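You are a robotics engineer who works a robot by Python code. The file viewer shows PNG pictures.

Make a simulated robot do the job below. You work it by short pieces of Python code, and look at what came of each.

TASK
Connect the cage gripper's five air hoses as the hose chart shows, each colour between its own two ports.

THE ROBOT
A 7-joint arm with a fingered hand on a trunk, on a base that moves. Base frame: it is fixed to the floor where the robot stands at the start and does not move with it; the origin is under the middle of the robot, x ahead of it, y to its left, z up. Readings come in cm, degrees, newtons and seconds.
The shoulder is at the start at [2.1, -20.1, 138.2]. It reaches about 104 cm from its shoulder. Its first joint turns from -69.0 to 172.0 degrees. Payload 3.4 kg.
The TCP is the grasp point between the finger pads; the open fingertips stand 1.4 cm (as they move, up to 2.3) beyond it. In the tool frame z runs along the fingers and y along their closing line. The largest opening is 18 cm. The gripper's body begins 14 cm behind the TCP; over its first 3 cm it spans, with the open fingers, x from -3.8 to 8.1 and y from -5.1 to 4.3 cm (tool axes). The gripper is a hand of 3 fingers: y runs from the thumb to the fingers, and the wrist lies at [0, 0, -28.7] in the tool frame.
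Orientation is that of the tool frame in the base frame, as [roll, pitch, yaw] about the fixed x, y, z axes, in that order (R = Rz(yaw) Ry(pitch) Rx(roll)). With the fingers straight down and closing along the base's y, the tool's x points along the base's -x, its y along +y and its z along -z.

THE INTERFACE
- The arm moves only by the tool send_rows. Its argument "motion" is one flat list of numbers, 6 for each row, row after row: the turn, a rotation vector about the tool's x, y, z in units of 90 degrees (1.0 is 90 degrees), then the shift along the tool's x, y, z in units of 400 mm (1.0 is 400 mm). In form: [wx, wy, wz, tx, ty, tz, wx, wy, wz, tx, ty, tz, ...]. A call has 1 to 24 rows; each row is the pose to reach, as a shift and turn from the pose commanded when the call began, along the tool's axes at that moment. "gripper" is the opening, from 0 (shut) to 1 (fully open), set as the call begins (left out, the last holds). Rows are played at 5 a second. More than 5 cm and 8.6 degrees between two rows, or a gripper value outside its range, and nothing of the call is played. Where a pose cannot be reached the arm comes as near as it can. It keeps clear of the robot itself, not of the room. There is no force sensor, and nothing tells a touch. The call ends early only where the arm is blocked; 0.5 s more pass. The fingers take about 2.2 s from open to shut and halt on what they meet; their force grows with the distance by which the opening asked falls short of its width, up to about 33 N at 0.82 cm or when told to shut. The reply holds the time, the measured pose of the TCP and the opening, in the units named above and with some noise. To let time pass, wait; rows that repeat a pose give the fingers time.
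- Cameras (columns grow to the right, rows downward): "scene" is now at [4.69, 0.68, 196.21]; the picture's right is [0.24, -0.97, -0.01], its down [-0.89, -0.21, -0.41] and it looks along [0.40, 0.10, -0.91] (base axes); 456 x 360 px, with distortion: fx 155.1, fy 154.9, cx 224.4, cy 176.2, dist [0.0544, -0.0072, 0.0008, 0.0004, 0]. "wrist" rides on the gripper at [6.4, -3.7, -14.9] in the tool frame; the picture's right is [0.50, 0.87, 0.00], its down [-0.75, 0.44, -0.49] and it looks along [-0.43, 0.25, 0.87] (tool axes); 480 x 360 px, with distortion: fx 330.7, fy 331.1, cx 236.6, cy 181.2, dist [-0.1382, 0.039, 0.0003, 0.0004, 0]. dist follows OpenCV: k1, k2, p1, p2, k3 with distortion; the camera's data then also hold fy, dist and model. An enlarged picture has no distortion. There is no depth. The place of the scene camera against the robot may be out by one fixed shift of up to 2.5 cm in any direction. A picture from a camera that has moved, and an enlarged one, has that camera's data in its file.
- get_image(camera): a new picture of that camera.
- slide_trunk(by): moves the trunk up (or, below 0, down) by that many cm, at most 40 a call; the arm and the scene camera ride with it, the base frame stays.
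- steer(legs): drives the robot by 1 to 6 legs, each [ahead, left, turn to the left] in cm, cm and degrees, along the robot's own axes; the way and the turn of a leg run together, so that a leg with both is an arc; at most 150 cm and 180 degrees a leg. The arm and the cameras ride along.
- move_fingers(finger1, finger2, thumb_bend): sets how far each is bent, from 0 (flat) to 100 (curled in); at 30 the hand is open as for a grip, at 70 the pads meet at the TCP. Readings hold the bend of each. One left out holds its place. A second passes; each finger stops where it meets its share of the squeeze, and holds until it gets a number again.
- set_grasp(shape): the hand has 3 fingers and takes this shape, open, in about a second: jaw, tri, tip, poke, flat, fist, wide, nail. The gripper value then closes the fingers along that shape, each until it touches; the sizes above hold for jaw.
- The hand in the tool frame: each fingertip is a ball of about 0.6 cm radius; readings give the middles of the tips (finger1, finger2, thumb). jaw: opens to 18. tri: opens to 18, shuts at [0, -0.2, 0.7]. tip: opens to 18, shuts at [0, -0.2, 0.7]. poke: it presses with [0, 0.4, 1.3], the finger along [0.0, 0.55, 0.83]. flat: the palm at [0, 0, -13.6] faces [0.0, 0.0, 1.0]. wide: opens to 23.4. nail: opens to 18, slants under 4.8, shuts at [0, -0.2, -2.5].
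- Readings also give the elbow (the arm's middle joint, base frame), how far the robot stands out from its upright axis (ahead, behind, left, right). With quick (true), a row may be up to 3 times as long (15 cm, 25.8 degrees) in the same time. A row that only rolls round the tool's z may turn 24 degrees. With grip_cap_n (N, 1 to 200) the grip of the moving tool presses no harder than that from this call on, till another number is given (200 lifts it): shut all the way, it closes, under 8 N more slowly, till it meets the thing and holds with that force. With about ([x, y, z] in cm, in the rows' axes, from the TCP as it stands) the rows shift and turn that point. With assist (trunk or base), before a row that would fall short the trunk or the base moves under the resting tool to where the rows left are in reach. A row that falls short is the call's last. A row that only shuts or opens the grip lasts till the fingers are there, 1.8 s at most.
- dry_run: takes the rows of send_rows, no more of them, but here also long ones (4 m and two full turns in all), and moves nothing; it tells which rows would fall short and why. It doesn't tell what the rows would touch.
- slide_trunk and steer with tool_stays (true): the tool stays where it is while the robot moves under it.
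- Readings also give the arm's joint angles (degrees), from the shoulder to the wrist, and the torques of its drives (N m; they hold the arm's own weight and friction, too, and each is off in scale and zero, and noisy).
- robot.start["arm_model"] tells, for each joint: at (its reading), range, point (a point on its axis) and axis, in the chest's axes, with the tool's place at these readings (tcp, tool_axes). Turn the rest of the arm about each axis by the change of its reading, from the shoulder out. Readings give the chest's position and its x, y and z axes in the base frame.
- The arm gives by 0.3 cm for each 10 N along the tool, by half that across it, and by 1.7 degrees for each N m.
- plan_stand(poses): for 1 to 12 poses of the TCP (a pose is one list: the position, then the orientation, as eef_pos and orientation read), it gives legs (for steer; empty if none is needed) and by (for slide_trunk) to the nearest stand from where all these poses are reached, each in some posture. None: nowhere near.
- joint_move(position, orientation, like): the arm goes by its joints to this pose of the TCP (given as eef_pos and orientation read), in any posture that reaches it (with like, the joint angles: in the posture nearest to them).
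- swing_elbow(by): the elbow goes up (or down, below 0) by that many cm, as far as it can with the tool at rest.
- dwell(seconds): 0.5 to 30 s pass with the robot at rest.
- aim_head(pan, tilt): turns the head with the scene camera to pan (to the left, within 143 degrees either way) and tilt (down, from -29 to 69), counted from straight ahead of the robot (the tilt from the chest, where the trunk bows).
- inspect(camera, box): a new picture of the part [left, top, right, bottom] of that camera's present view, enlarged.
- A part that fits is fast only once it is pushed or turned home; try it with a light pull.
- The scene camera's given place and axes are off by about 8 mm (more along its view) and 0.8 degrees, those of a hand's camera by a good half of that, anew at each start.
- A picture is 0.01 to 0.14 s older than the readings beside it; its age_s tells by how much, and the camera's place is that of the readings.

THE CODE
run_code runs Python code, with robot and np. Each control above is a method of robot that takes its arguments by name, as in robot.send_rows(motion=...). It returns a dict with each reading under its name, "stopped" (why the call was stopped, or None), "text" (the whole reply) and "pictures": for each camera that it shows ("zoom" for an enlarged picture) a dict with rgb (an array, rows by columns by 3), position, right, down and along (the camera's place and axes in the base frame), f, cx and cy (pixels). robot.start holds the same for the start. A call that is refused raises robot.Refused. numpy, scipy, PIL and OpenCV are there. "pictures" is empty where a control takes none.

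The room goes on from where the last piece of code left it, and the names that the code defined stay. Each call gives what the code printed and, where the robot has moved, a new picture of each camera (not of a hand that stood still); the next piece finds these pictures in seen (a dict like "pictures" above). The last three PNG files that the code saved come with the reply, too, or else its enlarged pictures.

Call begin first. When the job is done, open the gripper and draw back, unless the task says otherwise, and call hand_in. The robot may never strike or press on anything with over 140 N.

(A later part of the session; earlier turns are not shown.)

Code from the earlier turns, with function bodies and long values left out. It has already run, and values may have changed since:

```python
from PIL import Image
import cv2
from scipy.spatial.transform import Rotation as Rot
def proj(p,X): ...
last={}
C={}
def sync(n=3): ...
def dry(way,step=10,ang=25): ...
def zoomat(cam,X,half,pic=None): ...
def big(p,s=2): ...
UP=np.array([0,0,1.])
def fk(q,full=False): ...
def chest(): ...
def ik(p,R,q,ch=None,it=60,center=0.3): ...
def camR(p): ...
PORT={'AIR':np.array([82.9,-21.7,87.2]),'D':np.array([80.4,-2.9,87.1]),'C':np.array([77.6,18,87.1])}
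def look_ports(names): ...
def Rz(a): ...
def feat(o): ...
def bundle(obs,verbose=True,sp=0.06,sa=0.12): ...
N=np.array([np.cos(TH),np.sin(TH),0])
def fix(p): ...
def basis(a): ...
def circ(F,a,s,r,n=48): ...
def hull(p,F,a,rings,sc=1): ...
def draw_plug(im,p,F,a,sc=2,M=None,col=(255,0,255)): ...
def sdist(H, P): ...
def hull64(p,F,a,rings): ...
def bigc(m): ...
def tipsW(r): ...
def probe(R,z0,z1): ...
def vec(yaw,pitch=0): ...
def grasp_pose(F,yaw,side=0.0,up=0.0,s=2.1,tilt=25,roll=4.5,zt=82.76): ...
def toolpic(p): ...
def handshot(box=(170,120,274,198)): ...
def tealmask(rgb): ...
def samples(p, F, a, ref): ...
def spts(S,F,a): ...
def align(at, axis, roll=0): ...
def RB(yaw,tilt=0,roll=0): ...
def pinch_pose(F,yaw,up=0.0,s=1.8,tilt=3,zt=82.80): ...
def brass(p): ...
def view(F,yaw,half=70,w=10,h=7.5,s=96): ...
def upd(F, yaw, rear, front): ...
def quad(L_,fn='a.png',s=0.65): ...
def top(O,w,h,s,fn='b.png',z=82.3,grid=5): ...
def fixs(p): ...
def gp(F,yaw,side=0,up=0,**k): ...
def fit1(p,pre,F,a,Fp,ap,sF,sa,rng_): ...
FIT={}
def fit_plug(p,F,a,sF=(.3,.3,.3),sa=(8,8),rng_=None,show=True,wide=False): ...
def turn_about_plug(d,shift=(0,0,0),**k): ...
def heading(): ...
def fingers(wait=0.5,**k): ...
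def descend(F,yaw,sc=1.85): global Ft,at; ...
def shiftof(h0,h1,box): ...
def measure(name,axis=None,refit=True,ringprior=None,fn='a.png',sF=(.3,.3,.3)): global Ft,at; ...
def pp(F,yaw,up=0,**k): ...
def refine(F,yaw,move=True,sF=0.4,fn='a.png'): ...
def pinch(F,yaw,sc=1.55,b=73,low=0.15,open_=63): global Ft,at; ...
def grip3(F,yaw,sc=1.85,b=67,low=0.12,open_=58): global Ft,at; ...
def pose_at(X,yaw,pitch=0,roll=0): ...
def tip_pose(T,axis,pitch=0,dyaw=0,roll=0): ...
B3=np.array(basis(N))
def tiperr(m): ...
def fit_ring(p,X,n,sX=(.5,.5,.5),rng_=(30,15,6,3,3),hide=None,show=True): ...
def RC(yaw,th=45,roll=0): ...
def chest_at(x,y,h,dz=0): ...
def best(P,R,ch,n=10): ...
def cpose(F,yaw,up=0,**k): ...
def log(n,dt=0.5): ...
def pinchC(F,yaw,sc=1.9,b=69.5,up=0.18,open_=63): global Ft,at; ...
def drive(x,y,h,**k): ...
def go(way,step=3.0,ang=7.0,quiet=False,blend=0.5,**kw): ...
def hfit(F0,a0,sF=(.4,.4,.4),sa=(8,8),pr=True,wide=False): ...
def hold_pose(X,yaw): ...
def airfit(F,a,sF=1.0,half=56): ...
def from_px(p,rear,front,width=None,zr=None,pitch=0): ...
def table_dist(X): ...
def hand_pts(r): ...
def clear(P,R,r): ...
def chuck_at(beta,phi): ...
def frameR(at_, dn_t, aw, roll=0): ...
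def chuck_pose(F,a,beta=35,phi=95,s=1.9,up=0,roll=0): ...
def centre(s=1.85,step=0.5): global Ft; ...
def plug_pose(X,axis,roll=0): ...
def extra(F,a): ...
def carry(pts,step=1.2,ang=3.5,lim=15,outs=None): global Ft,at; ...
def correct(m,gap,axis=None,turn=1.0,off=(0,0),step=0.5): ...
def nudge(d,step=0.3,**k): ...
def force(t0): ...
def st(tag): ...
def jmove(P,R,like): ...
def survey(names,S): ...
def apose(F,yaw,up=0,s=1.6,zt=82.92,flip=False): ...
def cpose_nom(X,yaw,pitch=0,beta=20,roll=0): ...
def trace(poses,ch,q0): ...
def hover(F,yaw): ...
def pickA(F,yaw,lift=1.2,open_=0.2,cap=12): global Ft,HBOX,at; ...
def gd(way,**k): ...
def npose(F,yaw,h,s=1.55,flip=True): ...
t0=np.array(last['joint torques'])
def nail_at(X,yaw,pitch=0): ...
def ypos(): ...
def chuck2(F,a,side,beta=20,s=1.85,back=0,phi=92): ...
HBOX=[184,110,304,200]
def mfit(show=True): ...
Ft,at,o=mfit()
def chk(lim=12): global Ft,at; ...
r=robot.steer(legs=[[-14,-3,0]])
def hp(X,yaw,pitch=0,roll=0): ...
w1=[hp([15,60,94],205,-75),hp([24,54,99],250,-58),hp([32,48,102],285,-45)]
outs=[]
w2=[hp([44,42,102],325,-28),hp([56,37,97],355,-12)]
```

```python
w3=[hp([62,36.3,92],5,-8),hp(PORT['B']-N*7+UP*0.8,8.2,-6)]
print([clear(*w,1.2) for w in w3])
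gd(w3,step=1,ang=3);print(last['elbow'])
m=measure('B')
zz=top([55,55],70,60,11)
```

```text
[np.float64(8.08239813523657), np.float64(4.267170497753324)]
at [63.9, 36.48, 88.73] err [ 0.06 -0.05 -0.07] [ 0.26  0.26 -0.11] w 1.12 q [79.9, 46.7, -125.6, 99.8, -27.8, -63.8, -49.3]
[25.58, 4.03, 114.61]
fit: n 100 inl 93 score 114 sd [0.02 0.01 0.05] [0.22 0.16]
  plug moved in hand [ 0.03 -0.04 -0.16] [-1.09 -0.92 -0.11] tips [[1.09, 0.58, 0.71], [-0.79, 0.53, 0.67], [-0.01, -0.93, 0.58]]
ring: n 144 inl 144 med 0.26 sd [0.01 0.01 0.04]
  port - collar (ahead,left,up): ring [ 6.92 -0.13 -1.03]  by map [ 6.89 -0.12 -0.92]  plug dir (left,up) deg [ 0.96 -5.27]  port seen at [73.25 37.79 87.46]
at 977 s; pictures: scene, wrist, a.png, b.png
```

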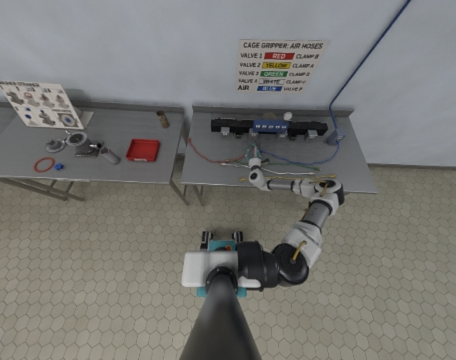

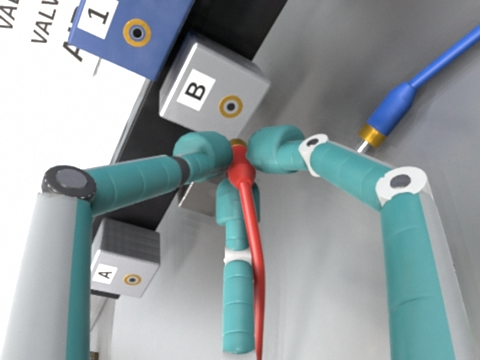

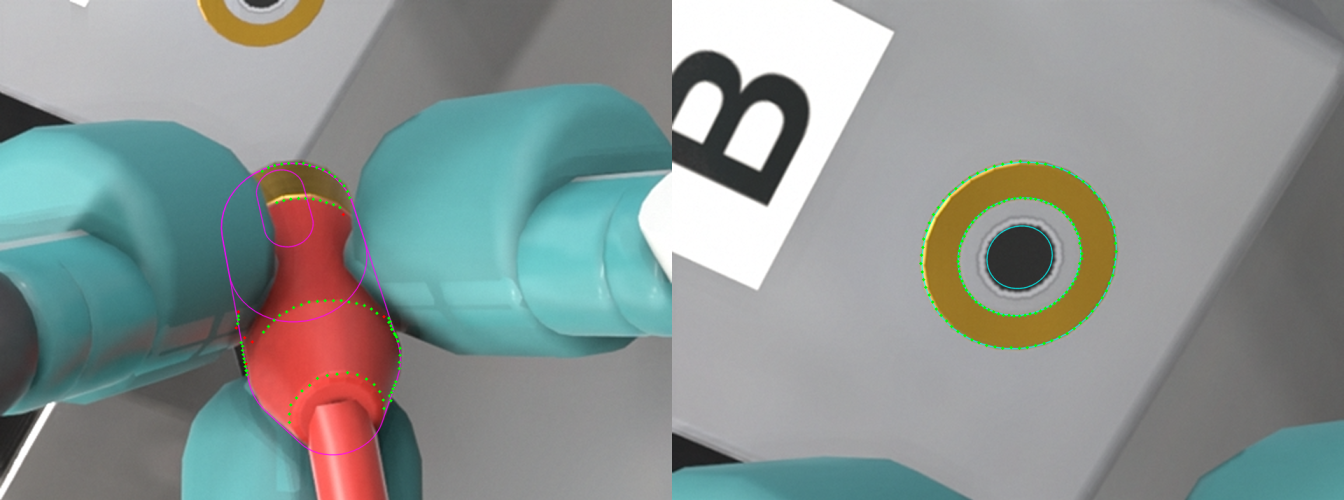

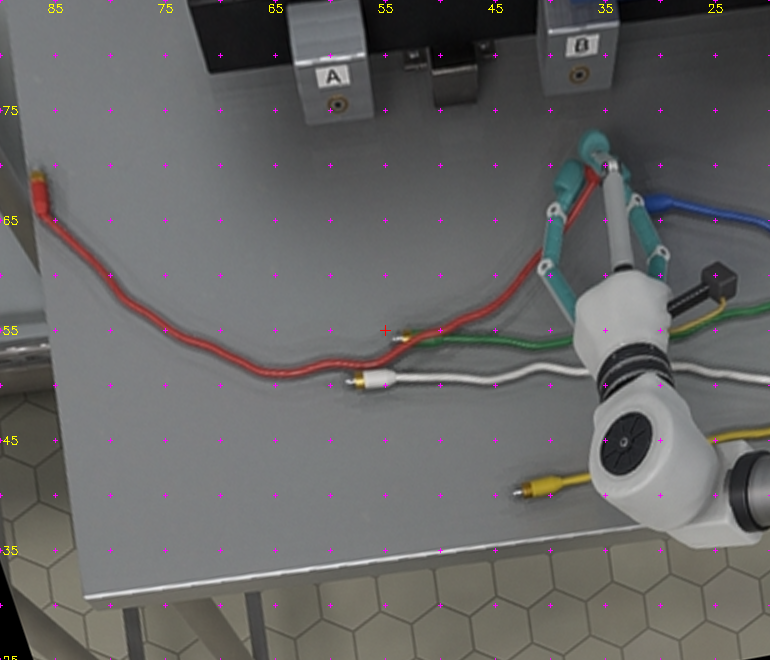

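```python
outs=[]
gd([hp([60,33,93],5,-8),hp([56,32,103],5,-8)],step=1,ang=3);chk()
drive(-24,50,10,tool_stays=True)
w4=[hp([56,42,118],8,-5),hp([52,52,135],12,0),hp([48,60,150],12,0)]
print(trace([(C['p'],C['R'])]+w4,chest(),last['joint angles']));print(dry(w4))
gd(w4[:1],step=1.2);chk()
quad(outs)
zz=top([55,55],70,60,11)
```

```text
at [53.7, 31.96, 103.24] err [-0.    0.01 -0.24] [-0.14 -0.13 -0.05] w 1.12 q [90.2, 63.7, -121.1, 134.1, -14.6, -77.1, -70.3]
  score 109 Ft [ 0.13 -0.13  2.3 ] at [-0.02 -0.12  0.99] head [ 5.4  -7.86] | s [1.69 1.69 1.61] left [-0.93  0.95  0.17] up [-0.5  -0.45  1.01] tips [ 1.09  0.58  0.71 -0.79  0.53  0.67 -0.01 -0.93  0.58]
base [-24.46, 49.52, 10.3] None tcp [53.65, 31.75, 103.36]
(22, [[70, 66, -92, 115, -11, -55, -80], [78, 55, -80, 120, 6, -69, -98], [99, 43, -81, 120, 19, -79, -100], [122, 29, -85, 108, 39, -83, -100]])
every row is in reach
fingertips at the last pose, as now bent (base frame): [[46.4, 58.9, 149.6], [46.1, 60.7, 149.6], [46.3, 59.9, 151.1]]
at [53.84, 41.91, 118.5] err [0.12 0.05 0.14] [-0.01  0.2  -0.12] w 1.13 q [104.6, 55.1, -110.9, 120.7, 7.8, -66.0, -81.4]
  score 116 Ft [ 0.09 -0.07  2.46] at [-0.02 -0.12  0.99] head [ 7.86 -5.07] | s [1.86 1.84 1.76] left [-1.02  0.91  0.13] up [-0.52 -0.37  1.09] tips [ 1.14  0.68  0.7  -0.79  0.53  0.67 -0.01 -0.93  0.58]
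at 991 s; pictures: scene, wrist, a.png, b.png
```

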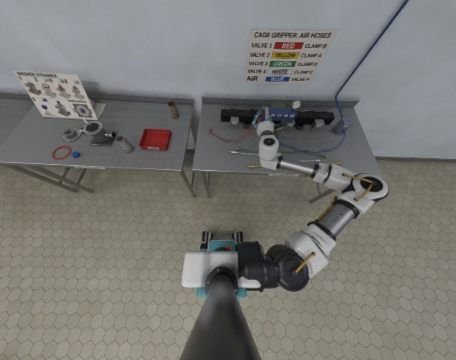

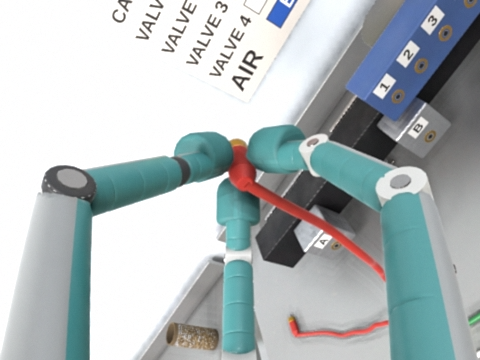

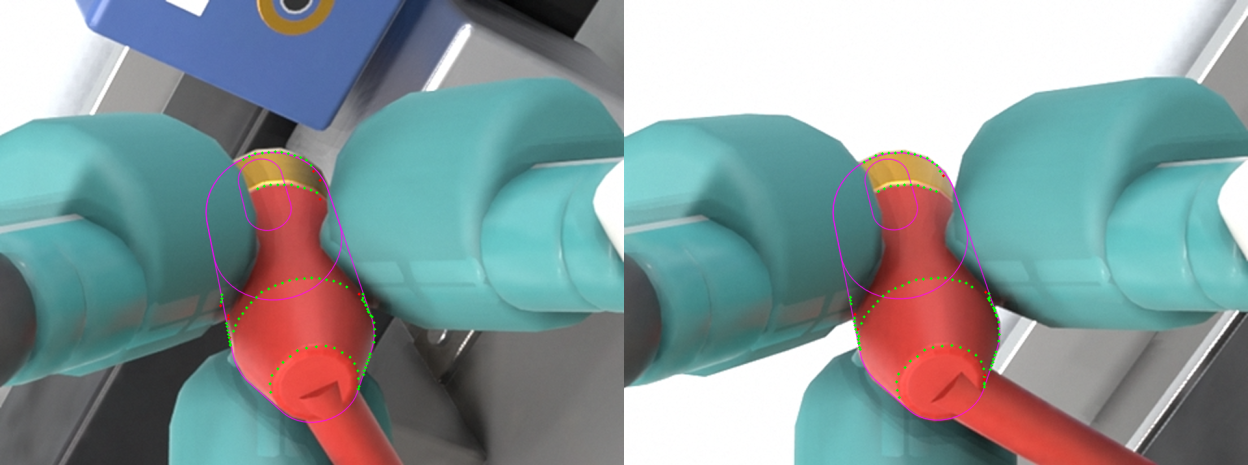

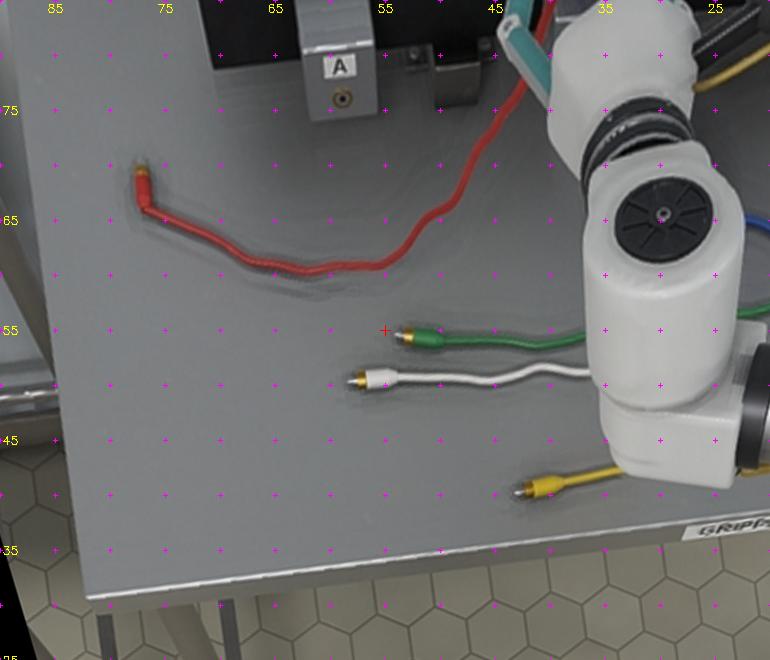

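```python
outs=[]
r=robot.slide_trunk(by=12);last.update(r);sync(1);print(r['eef_pos'])
gd([hp([55,56,140],10,0),hp([52,66,151],10,0)],step=1.2);chk()
r=robot.steer(legs=[[-26,0,0]]);last.update(r);sync(1);print(r['robot x, y, heading'],r['eef_pos']);robot.dwell(seconds=3);chk()
quad(outs)
```

```text
[53.62, 41.87, 130.37]
at [49.64, 65.82, 151.3] err [0.08 0.12 0.06] [ 0.    0.07 -0.09] w 1.12 q [97.9, 17.8, -78.4, 100.6, 17.7, -87.3, -102.9]
  score 114 Ft [ 0.07 -0.06  2.53] at [-0.01 -0.13  0.99] head [9.75 0.33] | s [1.94 1.99 1.82] left [-1.    0.92  0.11] up [-0.43 -0.42  1.12] tips [ 1.1   0.62  0.67 -0.82  0.62  0.6  -0.01 -0.93  0.58]
[-50.4, 44.6, 10.4] [23.53, 61.16, 151.18]
  score 113 Ft [ 0.07 -0.06  2.53] at [-0.02 -0.12  0.99] head [ 9.98 -0.16] | s [1.94 1.83 1.83] left [-1.02  0.92  0.11] up [-0.44 -0.46  1.1 ] tips [ 1.12  0.61  0.68 -0.82  0.62  0.76 -0.01 -0.93  0.58]
at 1015 s; pictures: scene, wrist, a.png
```

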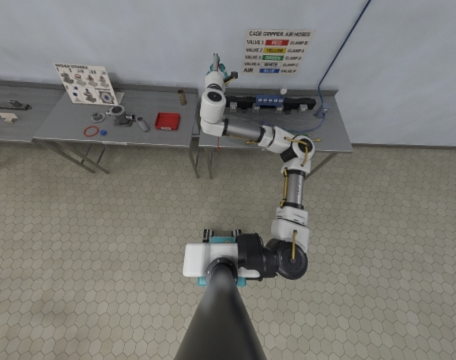

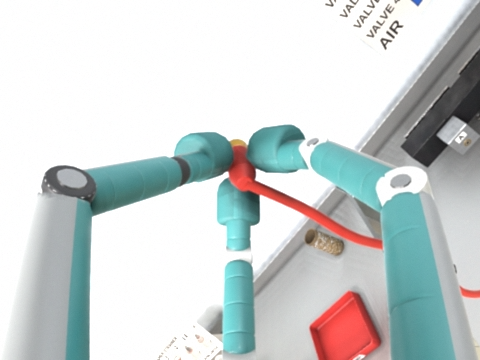

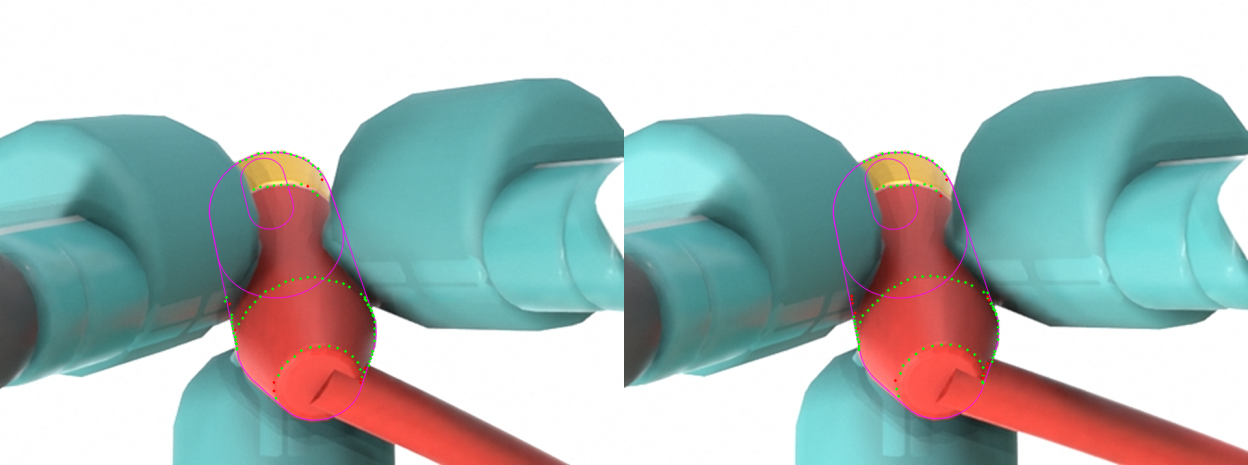

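```python
outs=[]
r=robot.slide_trunk(by=-12);last.update(r);sync(1)
gd([hp([25,61,116],8,-3)],step=1.5);chk()
r=robot.steer(legs=[[24,-10,0]]);last.update(r);sync(1);print(r['robot x, y, heading'],r['eef_pos']);chk()
drive(-14,44,10,tool_stays=True)
gd([hp([58,45,102],8,-5),hp([64,38,91],8,-6)],step=1.0);chk()
quad(outs)
zz=top([50,50],70,64,11)
```

```text
at [22.78, 60.92, 116.31] err [ 0.27  0.16 -0.07] [ 0.08 -0.23  0.37] w 1.16 q [78.4, 20.3, -86.8, 107.0, -3.7, -89.4, -92.5]
  score 113 Ft [ 0.09 -0.05  2.51] at [-0.01 -0.12  0.99] head [ 8.1  -3.26] | s [1.87 1.79 1.81] left [-1.08  0.93  0.12] up [-0.48 -0.39  1.1 ] tips [ 1.19  0.64  0.72 -0.82  0.54  0.77 -0.01 -0.93  0.58]
[-25.28, 39.16, 10.5] [47.61, 55.6, 116.35]
  score 114 Ft [ 0.08 -0.04  2.5 ] at [-0.02 -0.12  0.99] head [ 8.17 -2.8 ] | s [1.88 1.79 1.8 ] left [-0.85  0.9   0.12] up [-0.4  -0.43  1.11] tips [ 0.96  0.58  0.69 -0.79  0.6   0.76 -0.01 -0.93  0.58]
base [-13.82, 44.17, 10.9] None tcp [47.69, 55.65, 116.17]
at [61.46, 37.8, 91.61] err [-0.1   0.02  0.09] [-0.23  0.17 -0.05] w 1.11 q [59.3, 49.6, -95.6, 104.6, -27.3, -63.3, -71.1]
  score 118 Ft [ 0.11 -0.04  2.46] at [-0.   -0.11  0.99] head [ 7.3 -6.4] | s [1.78 1.83 1.76] left [-0.89  0.89  0.13] up [-0.47 -0.4   1.1 ] tips [ 1.01  0.63  0.75 -0.77  0.56  0.68 -0.01 -0.93  0.58]
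at 1053 s; pictures: scene, wrist, a.png, b.png
```

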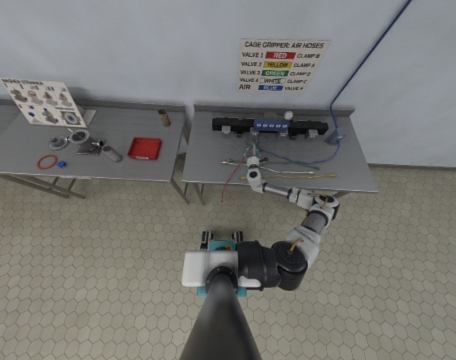

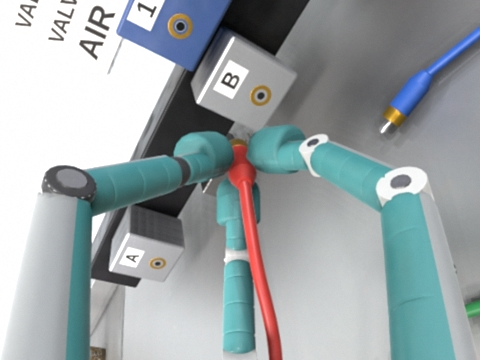

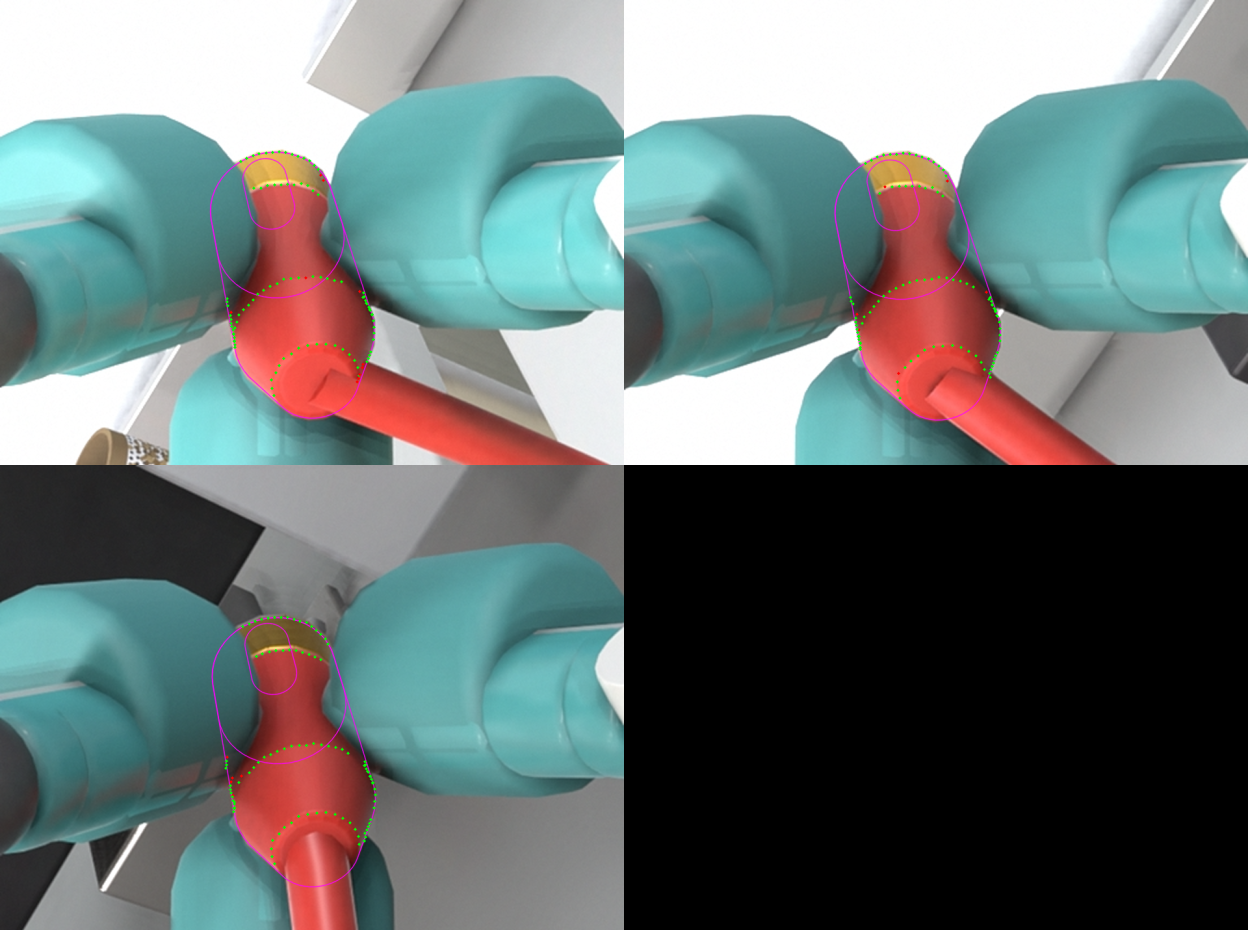

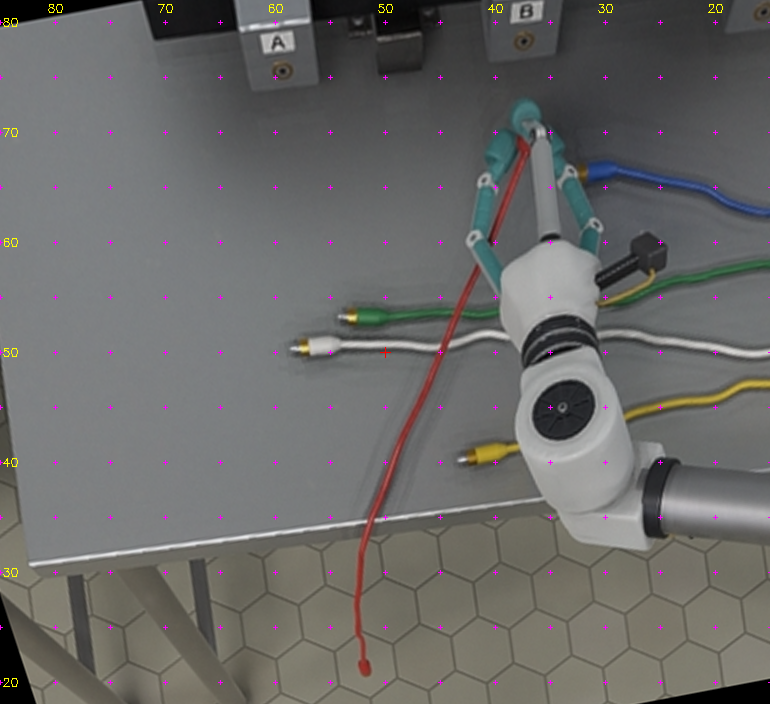

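```python
cp,cR=chest();p_,R_,pts,axs=fk(last['joint angles'],True)
PW=cp+pts@cR.T;AW=axs@cR.T
for i in range(7): print(i+1,PW[i],AW[i],'tool',C['R'].T@(PW[i]-C['p']),C['R'].T@AW[i])
z=zoomat('scene',PW[5],30);im=big(z).copy()
for i,col in((4,(255,0,0)),(5,(0,160,0)),(6,(0,0,255))):
    for t in range(-12,13,2):
        u,v=proj(fixs(z),PW[i]+AW[i]*t);cv2.circle(im,(int(u*2),int(v*2)),5 if t==0 else 2,col,-1)
Image.fromarray(im).save('a.png')
```

```text
1 [ -8.31  32.5  123.08] [ 0.19 -0.98  0.  ] tool [ -3.25 -15.   -75.24] [ 1.   -0.01  0.06]
2 [ -6.91  25.14 123.1 ] [-0.54 -0.1  -0.83] tool [  4.22 -15.08 -74.77] [ 0.03  0.94 -0.35]
3 [  0.88  17.68 118.99] [ 0.67 -0.65 -0.36] tool [ 12.57 -12.56 -67.21] [0.72 0.22 0.65]
4 [ 20.48   2.64 107.79] [0.59 0.18 0.79] tool [ 29.87  -5.52 -47.53] [-0.1  -0.91  0.41]
5 [ 25.93  11.24 101.81] [ 0.26  0.88 -0.39] tool [ 21.99  -1.19 -39.89] [-0.84  0.3   0.45]
6 [33.43 34.89 98.4 ] [0.17 0.36 0.92] tool [ -0.57  -0.31 -29.04] [-0.33 -0.94  0.  ]
7 [38.74 35.56 97.16] [ 0.97  0.12 -0.23] tool [ -0.58  -0.31 -23.54] [-0.  0.  1.]
at 1053 s; pictures: a.png
```

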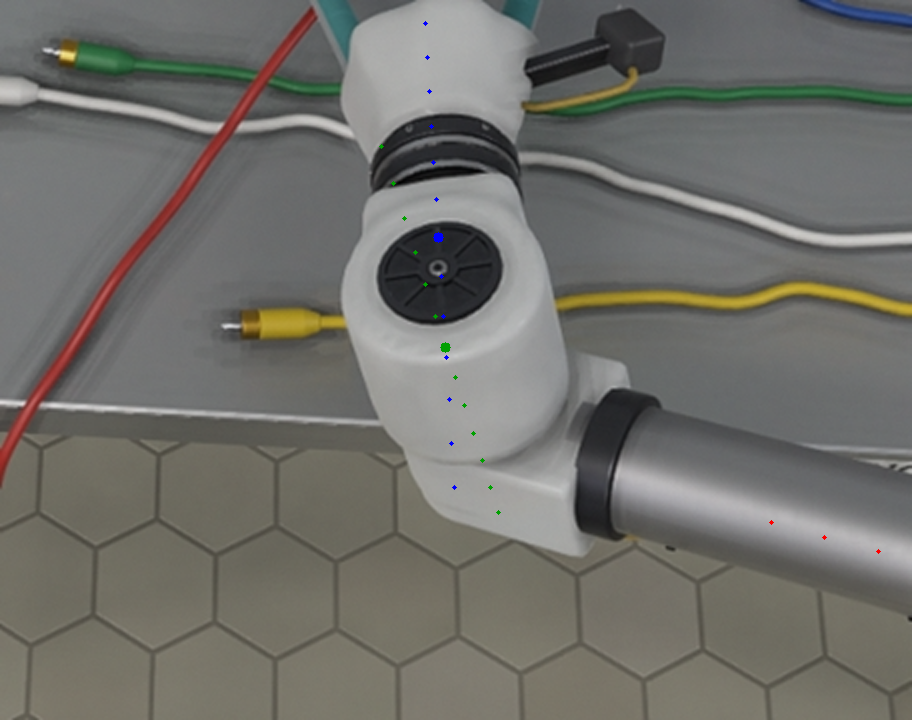

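```python
def armpts(q,ch=None):
    cp,cR=chest() if ch is None else ch
    p_,R_,pts,axs=fk(q,True);PW=cp+pts@cR.T;AW=axs@cR.T
    w,k,f=PW[5],AW[5],AW[4];e1=np.cross(k,f);out=[]
    for t in(-11.3,-2,5):
        for an in np.radians(np.arange(0,360,20)): out.append(w+k*t+4.9*(np.cos(an)*f+np.sin(an)*e1))
    for t in(-11.3,-2):
        for s_ in(-4.9,4.9): out.append(w+k*t-f*8+e1*s_)
    for d in(12,20,28,36):
        for an in np.radians(np.arange(0,360,30)): out.append(w-k*6.8-f*d+4.2*(np.cos(an)*k+np.sin(an)*e1))
    return np.array(out)
def aclear(q=None,ch=None):
    return round(float(table_dist(armpts(last['joint angles'] if q is None else q,ch)).min()),1)
def qat(P,R,ch=None,q=None):
    q,e,m,el=ik(P,R,last['joint angles'] if q is None else q,ch,center=0);return q,round(e,2),round(m),el
print(aclear(),aclear(qat(*hp(PORT['B'],8.2))[0]))
gd([hp([64,38,95],8,-6)],step=1.0)
drive(-14,62,10,tool_stays=True);print(last['joint angles'],last['elbow'],aclear())
r=robot.swing_elbow(by=15);last.update(r);sync(1);print(r['stopped'],r['joint angles'],r['elbow'],aclear())
q=qat(*hp(PORT['B'],8.2));print(q,aclear(q[0]))
```

```text
4.3 -1.5
at [61.45, 37.8, 95.25] err [-0.15  0.01 -0.24] [0.22 0.23 0.01] w 1.1 q [61.5, 51.6, -94.1, 108.9, -24.0, -63.4, -74.2]
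base [-14.28, 62.33, 10.6] None tcp [61.54, 37.42, 95.36]
[57.4, 73.4, -90.8, 106.8, -35.5, -42.4, -60.2] [10.54, 9.06, 115.06] 8.1
None [100.6, 67.3, -144.1, 105.6, -38.0, -49.7, -40.2] [15.65, 11.77, 123.49] 9.5
(array([  84.42,   50.54, -139.51,   73.99,  -48.19,  -50.88,  -15.72]), np.float64(0.0), 7, array([ 23.14,  19.6 , 117.78])) 1.2
at 1063 s; pictures: scene, wrist
```

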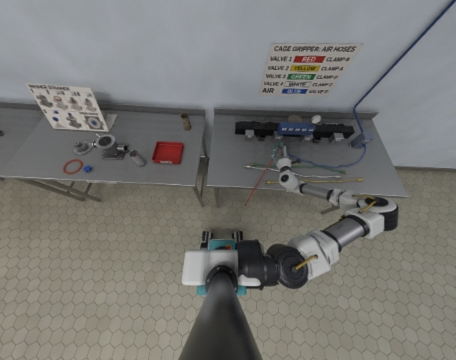

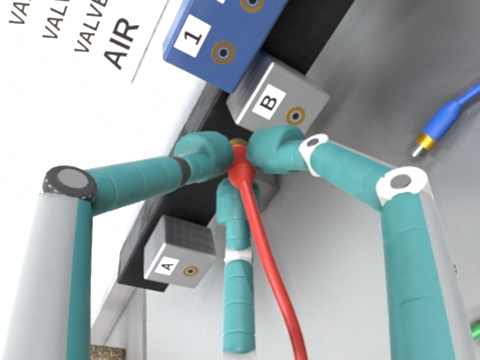

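```python
def chest_z(x,y,h,z):
    # chest place and axes for a base stand and a chest height
    zs=[92.1,109.3,117,123.6,129,138,143];dx=[15.2,5.9,3.3,1.9,1.05,0.9,0.9];ti=[30.6,11.3,6,3,1.1,0.5,0.5]
    R=Rz(h);return np.array([x,y,0])+R@np.array([np.interp(z,zs,dx),-0.3,z]),R@Rot.from_euler('y',np.interp(z,zs,ti),degrees=True).as_matrix()
P,R=hp(PORT['B'],8.2);res=[]
for bx in(-20,-10):
  for by in(60,72,84,96):
    for h in(10,-5,-20):
      for z_ in(123,138):
        ch=chest_z(bx,by,h,z_);q,e,m_,el=ik(P,R,[60,50,-110,80,-50,-50,-30],ch,it=40)
        if e<0.05: res.append((aclear(q,ch),bx,by,h,z_,q.round().astype(int).tolist(),round(m_),el.round().tolist()))
for r in sorted(res,reverse=True)[:25]: print(r)
```

```text
(3.6, -10, 72, -20, 123, [68, 28, -94, 51, -104, -20, 5], 49, [12.0, 27.0, 108.0])
(3.5, -10, 72, 10, 138, [41, 49, -86, 43, -96, -40, 7], 41, [19.0, 30.0, 117.0])
(3.5, -20, 72, 10, 123, [59, 55, -86, 51, -97, -24, 6], 49, [13.0, 28.0, 110.0])
(3.1, -10, 60, -5, 138, [48, 25, -89, 38, -95, -34, -6], 36, [17.0, 25.0, 114.0])
(2.8, -10, 84, 10, 123, [53, 72, -86, 61, -105, -31, 18], 59, [15.0, 32.0, 114.0])
(2.7, -10, 72, -5, 138, [53, 28, -97, 27, -109, -37, 20], 25, [17.0, 34.0, 116.0])
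(2.7, -10, 60, -20, 138, [54, -1, -98, 10, -116, -33, 21], 8, [16.0, 34.0, 115.0])
(2.7, -20, 60, 10, 138, [51, 24, -92, 11, -103, -34, 20], 9, [16.0, 34.0, 115.0])
(2.5, -20, 72, -5, 123, [71, 32, -99, 35, -110, -23, 23], 33, [12.0, 32.0, 110.0])
(2.5, -20, 60, -20, 123, [71, 0, -100, 19, -113, -19, 23], 17, [11.0, 31.0, 108.0])
(2.4, -10, 84, -5, 123, [69, 51, -99, 51, -114, -28, 26], 48, [14.0, 34.0, 112.0])
(2.1, -10, 96, -5, 123, [72, 43, -112, 20, -129, -43, 57], 18, [18.0, 50.0, 111.0])
(2.1, -10, 84, 10, 138, [45, 46, -96, 19, -111, -47, 37], 17, [20.0, 44.0, 117.0])
(2.0, -10, 96, 10, 123, [62, 68, -101, 37, -122, -42, 47], 35, [18.0, 46.0, 114.0])
(2.0, -10, 84, -20, 123, [76, 27, -110, 34, -122, -30, 40], 32, [14.0, 39.0, 111.0])
(2.0, -10, 72, -5, 123, [57, 49, -83, 65, -90, -22, -11], 63, [12.0, 23.0, 107.0])
(2.0, -20, 84, 10, 123, [68, 54, -102, 33, -118, -32, 41], 31, [14.0, 40.0, 112.0])
(1.3, -10, 72, 10, 123, [46, 68, -79, 75, -79, -31, -16], 68, [15.0, 22.0, 111.0])
(1.2, -10, 60, 10, 138, [39, 43, -82, 52, -82, -40, -16], 50, [19.0, 21.0, 115.0])
(1.2, -20, 60, -5, 123, [62, 27, -83, 44, -87, -19, -16], 42, [12.0, 23.0, 105.0])
(-0.9, -20, 60, 10, 123, [53, 48, -78, 60, -70, -26, -30], 58, [13.0, 19.0, 106.0])
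(-1.5, -10, 60, -5, 123, [51, 40, -79, 73, -63, -28, -46], 63, [14.0, 16.0, 103.0])
(-1.6, -10, 60, 10, 123, [45, 59, -78, 83, -59, -38, -43], 61, [18.0, 13.0, 107.0])
(-1.7, -10, 60, -20, 123, [57, 21, -81, 59, -76, -19, -38], 44, [11.0, 20.0, 101.0])
at 1063 s; pictures: none, as the robot has not moved
```

```python
r=robot.slide_trunk(by=9,tool_stays=True);last.update(r);sync(1)
drive(-11,75,10,tool_stays=True);print(last['joint angles'],last['elbow'],aclear(),last['chest position'])
outs=[];chk()
gd([hp(PORT['B']-N*7+UP*2,8.2,-4)],step=1);print(last['elbow'],aclear())
q=qat(*hp(PORT['B'],8.2));print(q,aclear(q[0]))
```

```text
base [-10.63, 74.53, 10.5] None tcp [61.57, 37.22, 95.29]
[91.8, 72.7, -147.4, 89.3, -62.6, -45.6, -14.4] [14.25, 21.81, 129.93] 12.7 [-10.09, 73.89, 132.3]
  score 111 Ft [ 0.13 -0.04  2.48] at [-0.   -0.11  0.99] head [ 7.87 -6.7 ] | s [1.8  1.83 1.79] left [-0.89  0.96  0.14] up [-0.44 -0.49  1.09] tips [ 1.03  0.59  0.74 -0.82  0.65  0.71 -0.01 -0.93  0.58]
at [63.89, 36.59, 89.97] err [ 0.03 -0.    0.01] [-0.27 -0.04 -0.27] w 1.14 q [73.4, 65.8, -134.1, 75.1, -67.3, -49.6, -6.3]
[17.54, 24.85, 125.06] 7.4
(array([  66.97,   52.65, -133.29,   53.  ,  -67.94,  -50.8 ,    7.52]), np.float64(0.0), 14, array([ 22.38,  30.61, 120.27])) 3.3
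at 1076 s; pictures: scene, wrist, 1429_zoom.png
```

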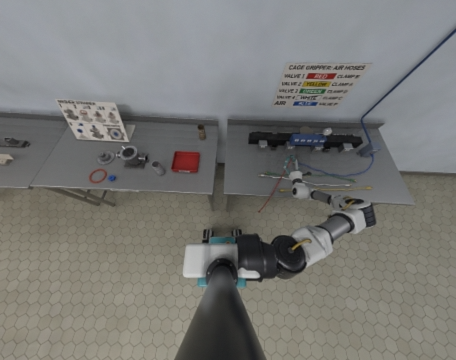

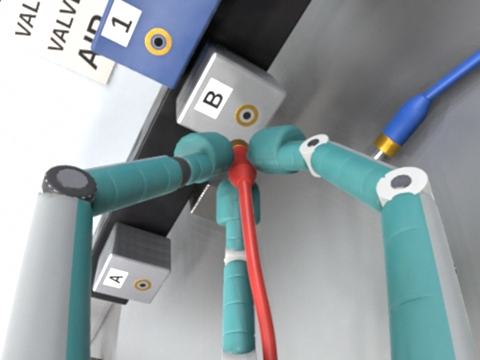

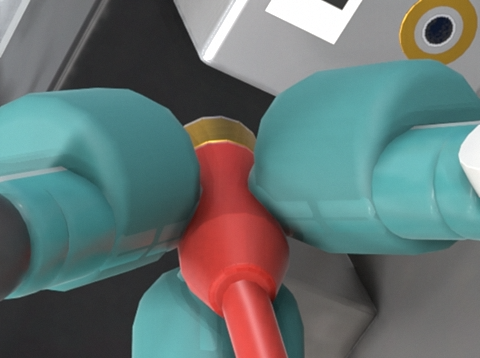

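```python
def correct2(m,gap,pitch=0,step=0.5):
    # pin tip on the port's axis, the plug pitched by 'pitch'
    ax=vec(8.2,pitch);aw=B3.T@m['aw'];R=Rot.from_rotvec(np.cross(aw,ax)).as_matrix()@C['R']
    tip=C['p']+C['R']@Ft+B3.T@(m['d']-[gap-0.92,0,0]);P=tip-ax*0.92-R@Ft
    c=aclear(qat(P,R)[0])
    if c<1.8 or clear(P,R,1.2)<1: raise RuntimeError('too low %s'%c)
    return go((P,R),step=step,ang=2,quiet=True)
m=measure('B');correct2(m,5,-2);m=measure('B');correct2(m,3.5,-2);m=measure('B');print(tiperr(m),aclear(),last['joint angles'])
```

```text
fit: n 96 inl 92 score 113 sd [0.02 0.01 0.05] [0.22 0.16]
  plug moved in hand [-0.03  0.05 -0.02] [-0.15  0.71  0.07] tips [[1.04, 0.66, 0.7], [-0.82, 0.65, 0.71], [-0.01, -0.93, 0.58]]
ring: n 144 inl 140 med 0.28 sd [0.01 0.01 0.04]
  port - collar (ahead,left,up): ring [ 6.96 -0.21 -2.11]  by map [ 6.87 -0.13 -1.98]  plug dir (left,up) deg [-0.36 -4.63]  port seen at [73.33 37.73 87.43]
fit: n 95 inl 92 score 113 sd [0.02 0.01 0.05] [0.23 0.16]
  plug moved in hand [ 0.01 -0.02 -0.02] [-0.21 -0.02 -0.  ] tips [[1.11, 0.56, 0.66], [-0.83, 0.53, 0.72], [-0.01, -0.93, 0.58]]
ring: n 144 inl 136 med 0.26 sd [0.01 0.01 0.03]
  port - collar (ahead,left,up): ring [ 5.05  0.01 -0.06]  by map [ 4.98 -0.01  0.07]  plug dir (left,up) deg [ 0.47 -2.24]  port seen at [73.3  37.83 87.43]
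fit: n 95 inl 91 score 112 sd [0.02 0.01 0.05] [0.22 0.16]
  plug moved in hand [0.   0.02 0.01] [0.12 0.29 0.03] tips [[1.11, 0.56, 0.66], [-0.83, 0.53, 0.72], [-0.01, -0.93, 0.58]]
ring: n 135 inl 130 med 0.29 sd [0.01 0.01 0.03]
  port - collar (ahead,left,up): ring [ 3.47 -0.02  0.06]  by map [3.52 0.04 0.2 ]  plug dir (left,up) deg [-0.11 -1.92]  port seen at [73.19 37.73 87.42]
[ 2.56 -0.02  0.09] 4.6 [62.1, 60.1, -121.6, 62.6, -72.5, -48.9, -0.5]
at 1087 s; pictures: scene, wrist, a.png
```

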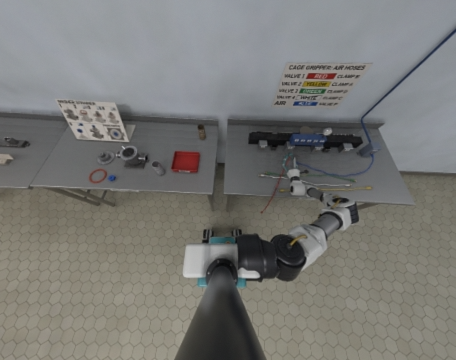

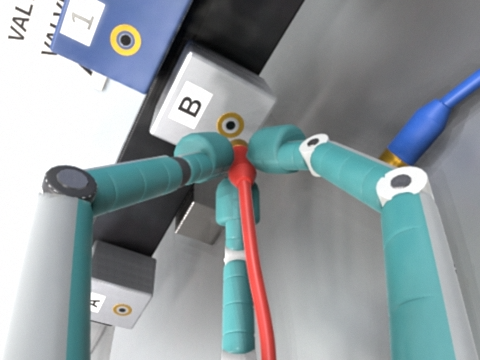

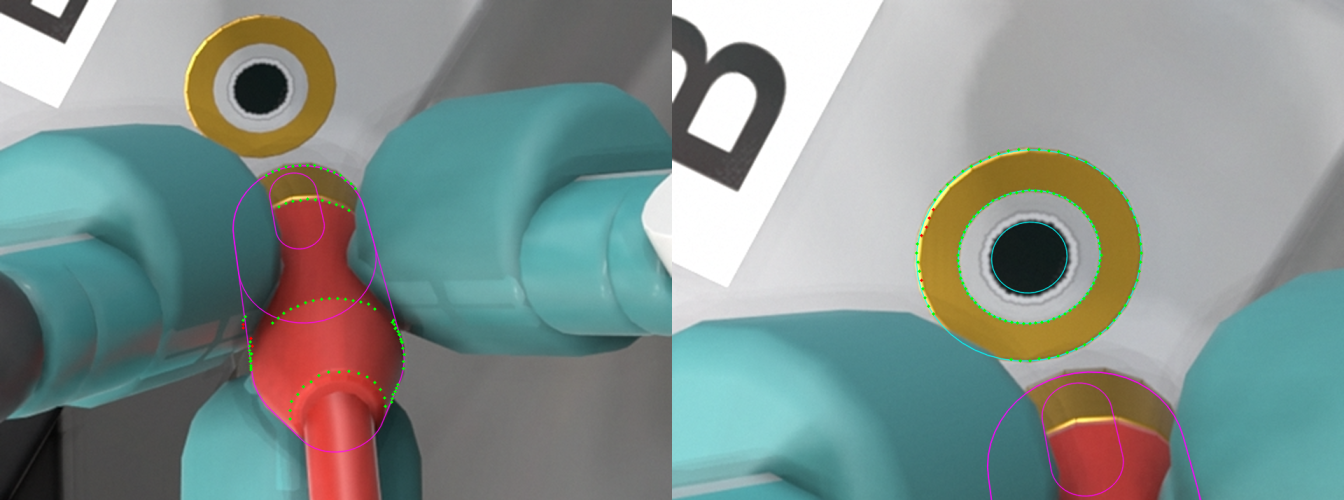

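```python
correct2(m,1.4,-2);m=measure('B');print(tiperr(m))
NB=[196,108,276,168]
def push(total=2.2,step=0.2,fmax=22):
    global t0
    last.update(robot.dwell(seconds=0.5));t0=np.array(last['joint torques']);s=0;peak=0;ims=[]
    while s<total-1e-6:
        nudge([step,0,0]);s+=step;last.update(robot.dwell(seconds=0.5));f=force(t0)
        lag=B3@(np.array(last['eef_pos'])-C['p']);print('%.2f'%s,f.round(1),'lag',lag.round(2),np.round(last['fingertips'],1).ravel())
        ims.append(handshot(NB)['rgb'])
        if peak>8 and f[0]<peak-4: print('dropped');break
        peak=max(peak,f[0])
        if f[0]>fmax or np.linalg.norm(f[1:])>14: print('limit');break
    return s,ims
def strip(ims,fn='a.png',n=4):
    ims=ims[-2*n:];ims=ims+[np.zeros_like(ims[0])]*(-len(ims)%n)
    Image.fromarray(np.vstack([np.hstack(ims[i:i+n]) for i in range(0,len(ims),n)])).save(fn)
s,ims=push(2.0);strip(ims,'b.png')
```

```text
fit: n 97 inl 89 score 108 sd [0.02 0.01 0.05] [0.23 0.18]
  plug moved in hand [ 0.02 -0.01  0.04] [ 0.72 -0.44 -0.04] tips [[1.11, 0.56, 0.66], [-0.83, 0.53, 0.72], [-0.01, -0.93, 0.58]]
ring: n 57 inl 57 med 0.25 sd [0.03 0.02 0.1 ]
  port - collar (ahead,left,up): ring [1.17 0.   0.06]  by map [1.34 0.13 0.09]  plug dir (left,up) deg [-0.75 -1.52]  port seen at [73.09 37.65 87.54]
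[0.26 0.02 0.09]
0.20 [-0.1  0.5  0.6] lag [ 0.06 -0.09 -0.11] [ 1.1  0.6  0.7 -0.9  0.6  0.7 -0.  -0.8  0.6]
0.40 [ 1.6 -0.1  0.2] lag [-0.13  0.    0.12] [ 1.1  0.6  0.7 -0.9  0.6  0.7 -0.  -0.8  0.6]
0.60 [ 3.1  0.2 -0. ] lag [-0.14 -0.13  0.1 ] [ 1.   0.6  0.7 -0.9  0.6  0.7 -0.  -0.8  0.6]
0.80 [ 4.9  0.3 -0.4] lag [-0.2  -0.06 -0.02] [ 1.   0.6  0.7 -0.9  0.6  0.7 -0.  -0.8  0.6]
1.00 [ 6.6  0.1 -0.5] lag [-0.36 -0.03 -0.06] [ 1.   0.6  0.7 -0.9  0.6  0.7 -0.  -0.8  0.6]
1.20 [10.5  0.  -0.9] lag [-0.41  0.02 -0.09] [ 1.   0.7  0.8 -0.9  0.6  0.7 -0.  -0.8  0.6]
1.40 [12.  -0.1 -1.3] lag [-0.57 -0.05 -0.01] [ 1.   0.7  0.8 -0.9  0.6  0.7 -0.  -0.8  0.6]
1.60 [ 8.9 -0.  -0.2] lag [-0.45  0.02  0.08] [ 1.1  0.7  0.7 -0.9  0.6  0.7 -0.  -0.8  0.6]
1.80 [11.6  0.1 -1.4] lag [-0.47 -0.13 -0.07] [ 1.1  0.7  0.7 -0.9  0.6  0.7 -0.  -0.8  0.6]
2.00 [16.  -1.1 -2.6] lag [-0.63 -0.15 -0.07] [ 1.1  0.7  0.8 -0.9  0.6  0.7 -0.  -0.8  0.6]
at 1111 s; pictures: scene, wrist, a.png, b.png
```

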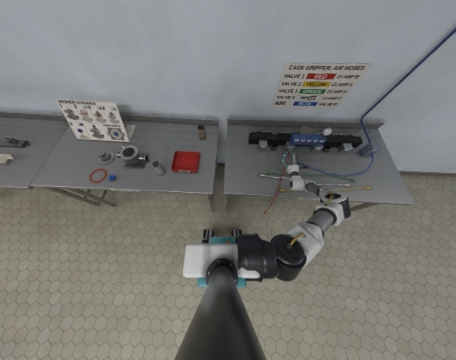

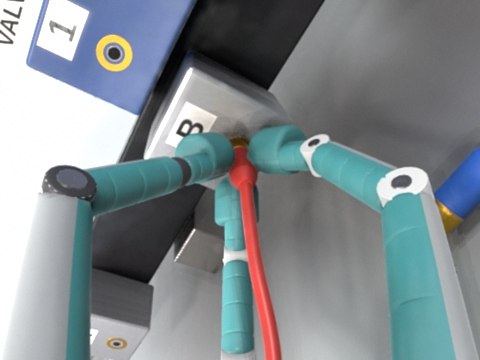

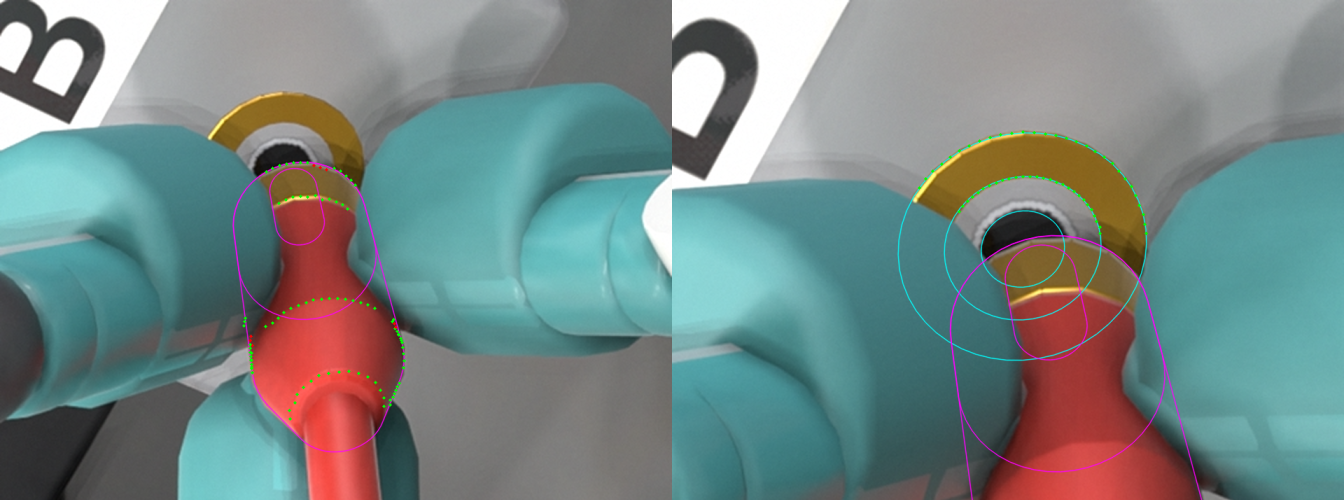

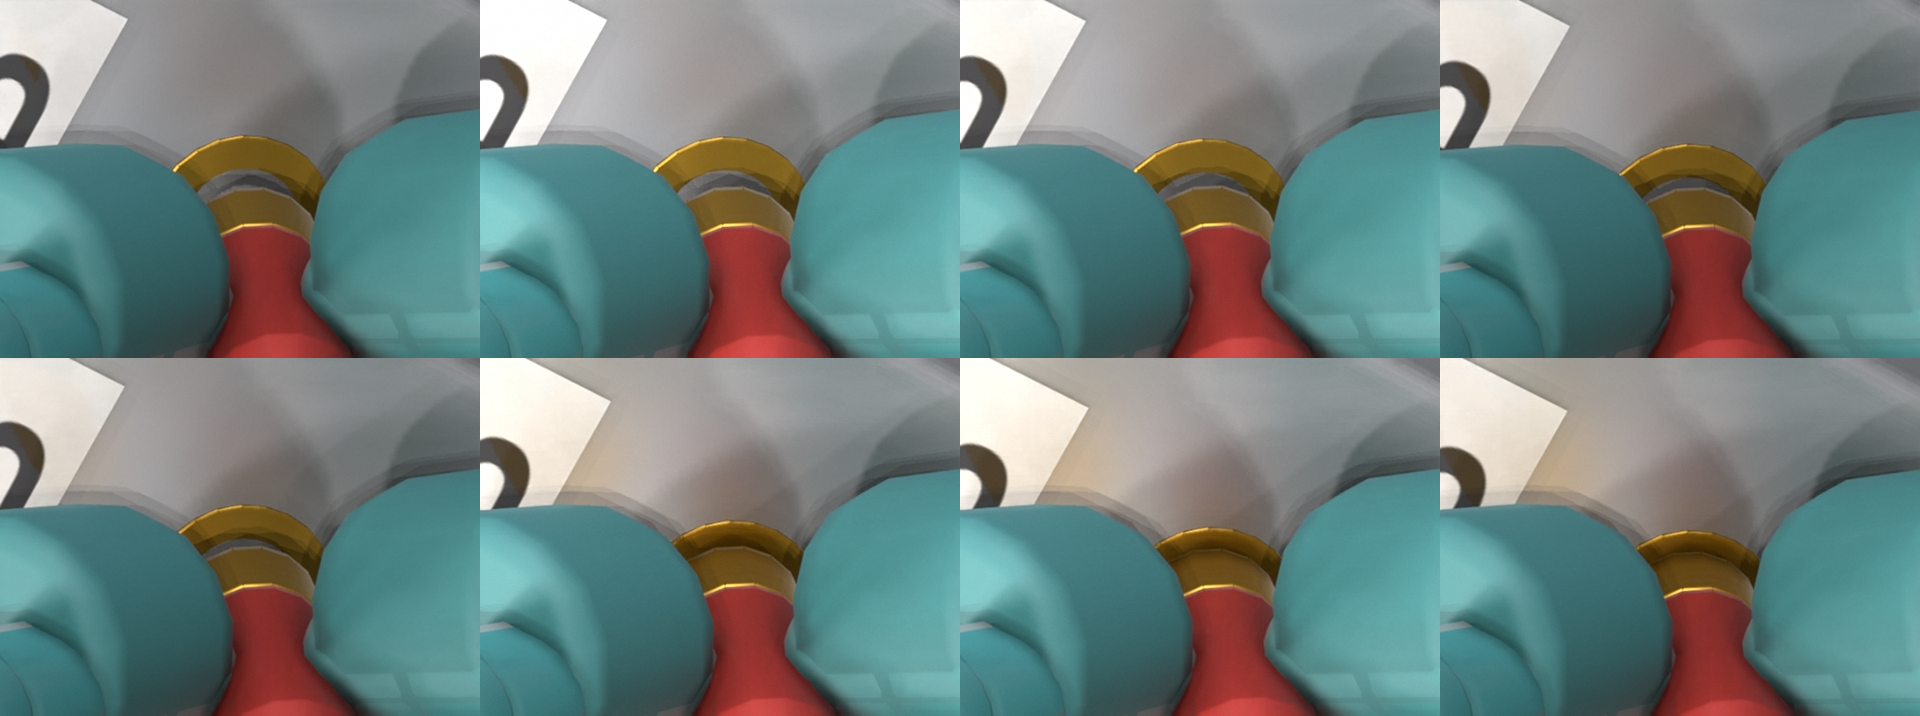

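```python
def pulltest(back=0.65,pull=0.3):
    ims=[handshot(NB)['rgb']]
    nudge([-back,0,0]);st('neutral');ims.append(handshot(NB)['rgb'])
    nudge([-pull,0,0]);st('pull');ims.append(handshot(NB)['rgb'])
    nudge([pull,0,0]);st('neutral');ims.append(handshot(NB)['rgb']);return ims
strip(pulltest())
```

```text
neutral [ 1.85 -0.15  1.82] lag [-0.04 -0.04  0.12] [[1.01, 0.72, 0.64], [-0.88, 0.55, 0.72], [-0.02, -0.79, 0.63]]
pull [-3.36  0.77  1.06] lag [ 0.19  0.01 -0.01] [[1.01, 0.72, 0.64], [-0.88, 0.55, 0.72], [-0.02, -0.79, 0.63]]
neutral [ 4.26 -0.44 -1.47] lag [-0.06  0.01 -0.05] [[1.01, 0.72, 0.64], [-0.94, 0.4, 0.73], [-0.02, -0.79, 0.63]]
at 1115 s; pictures: scene, wrist, a.png
```

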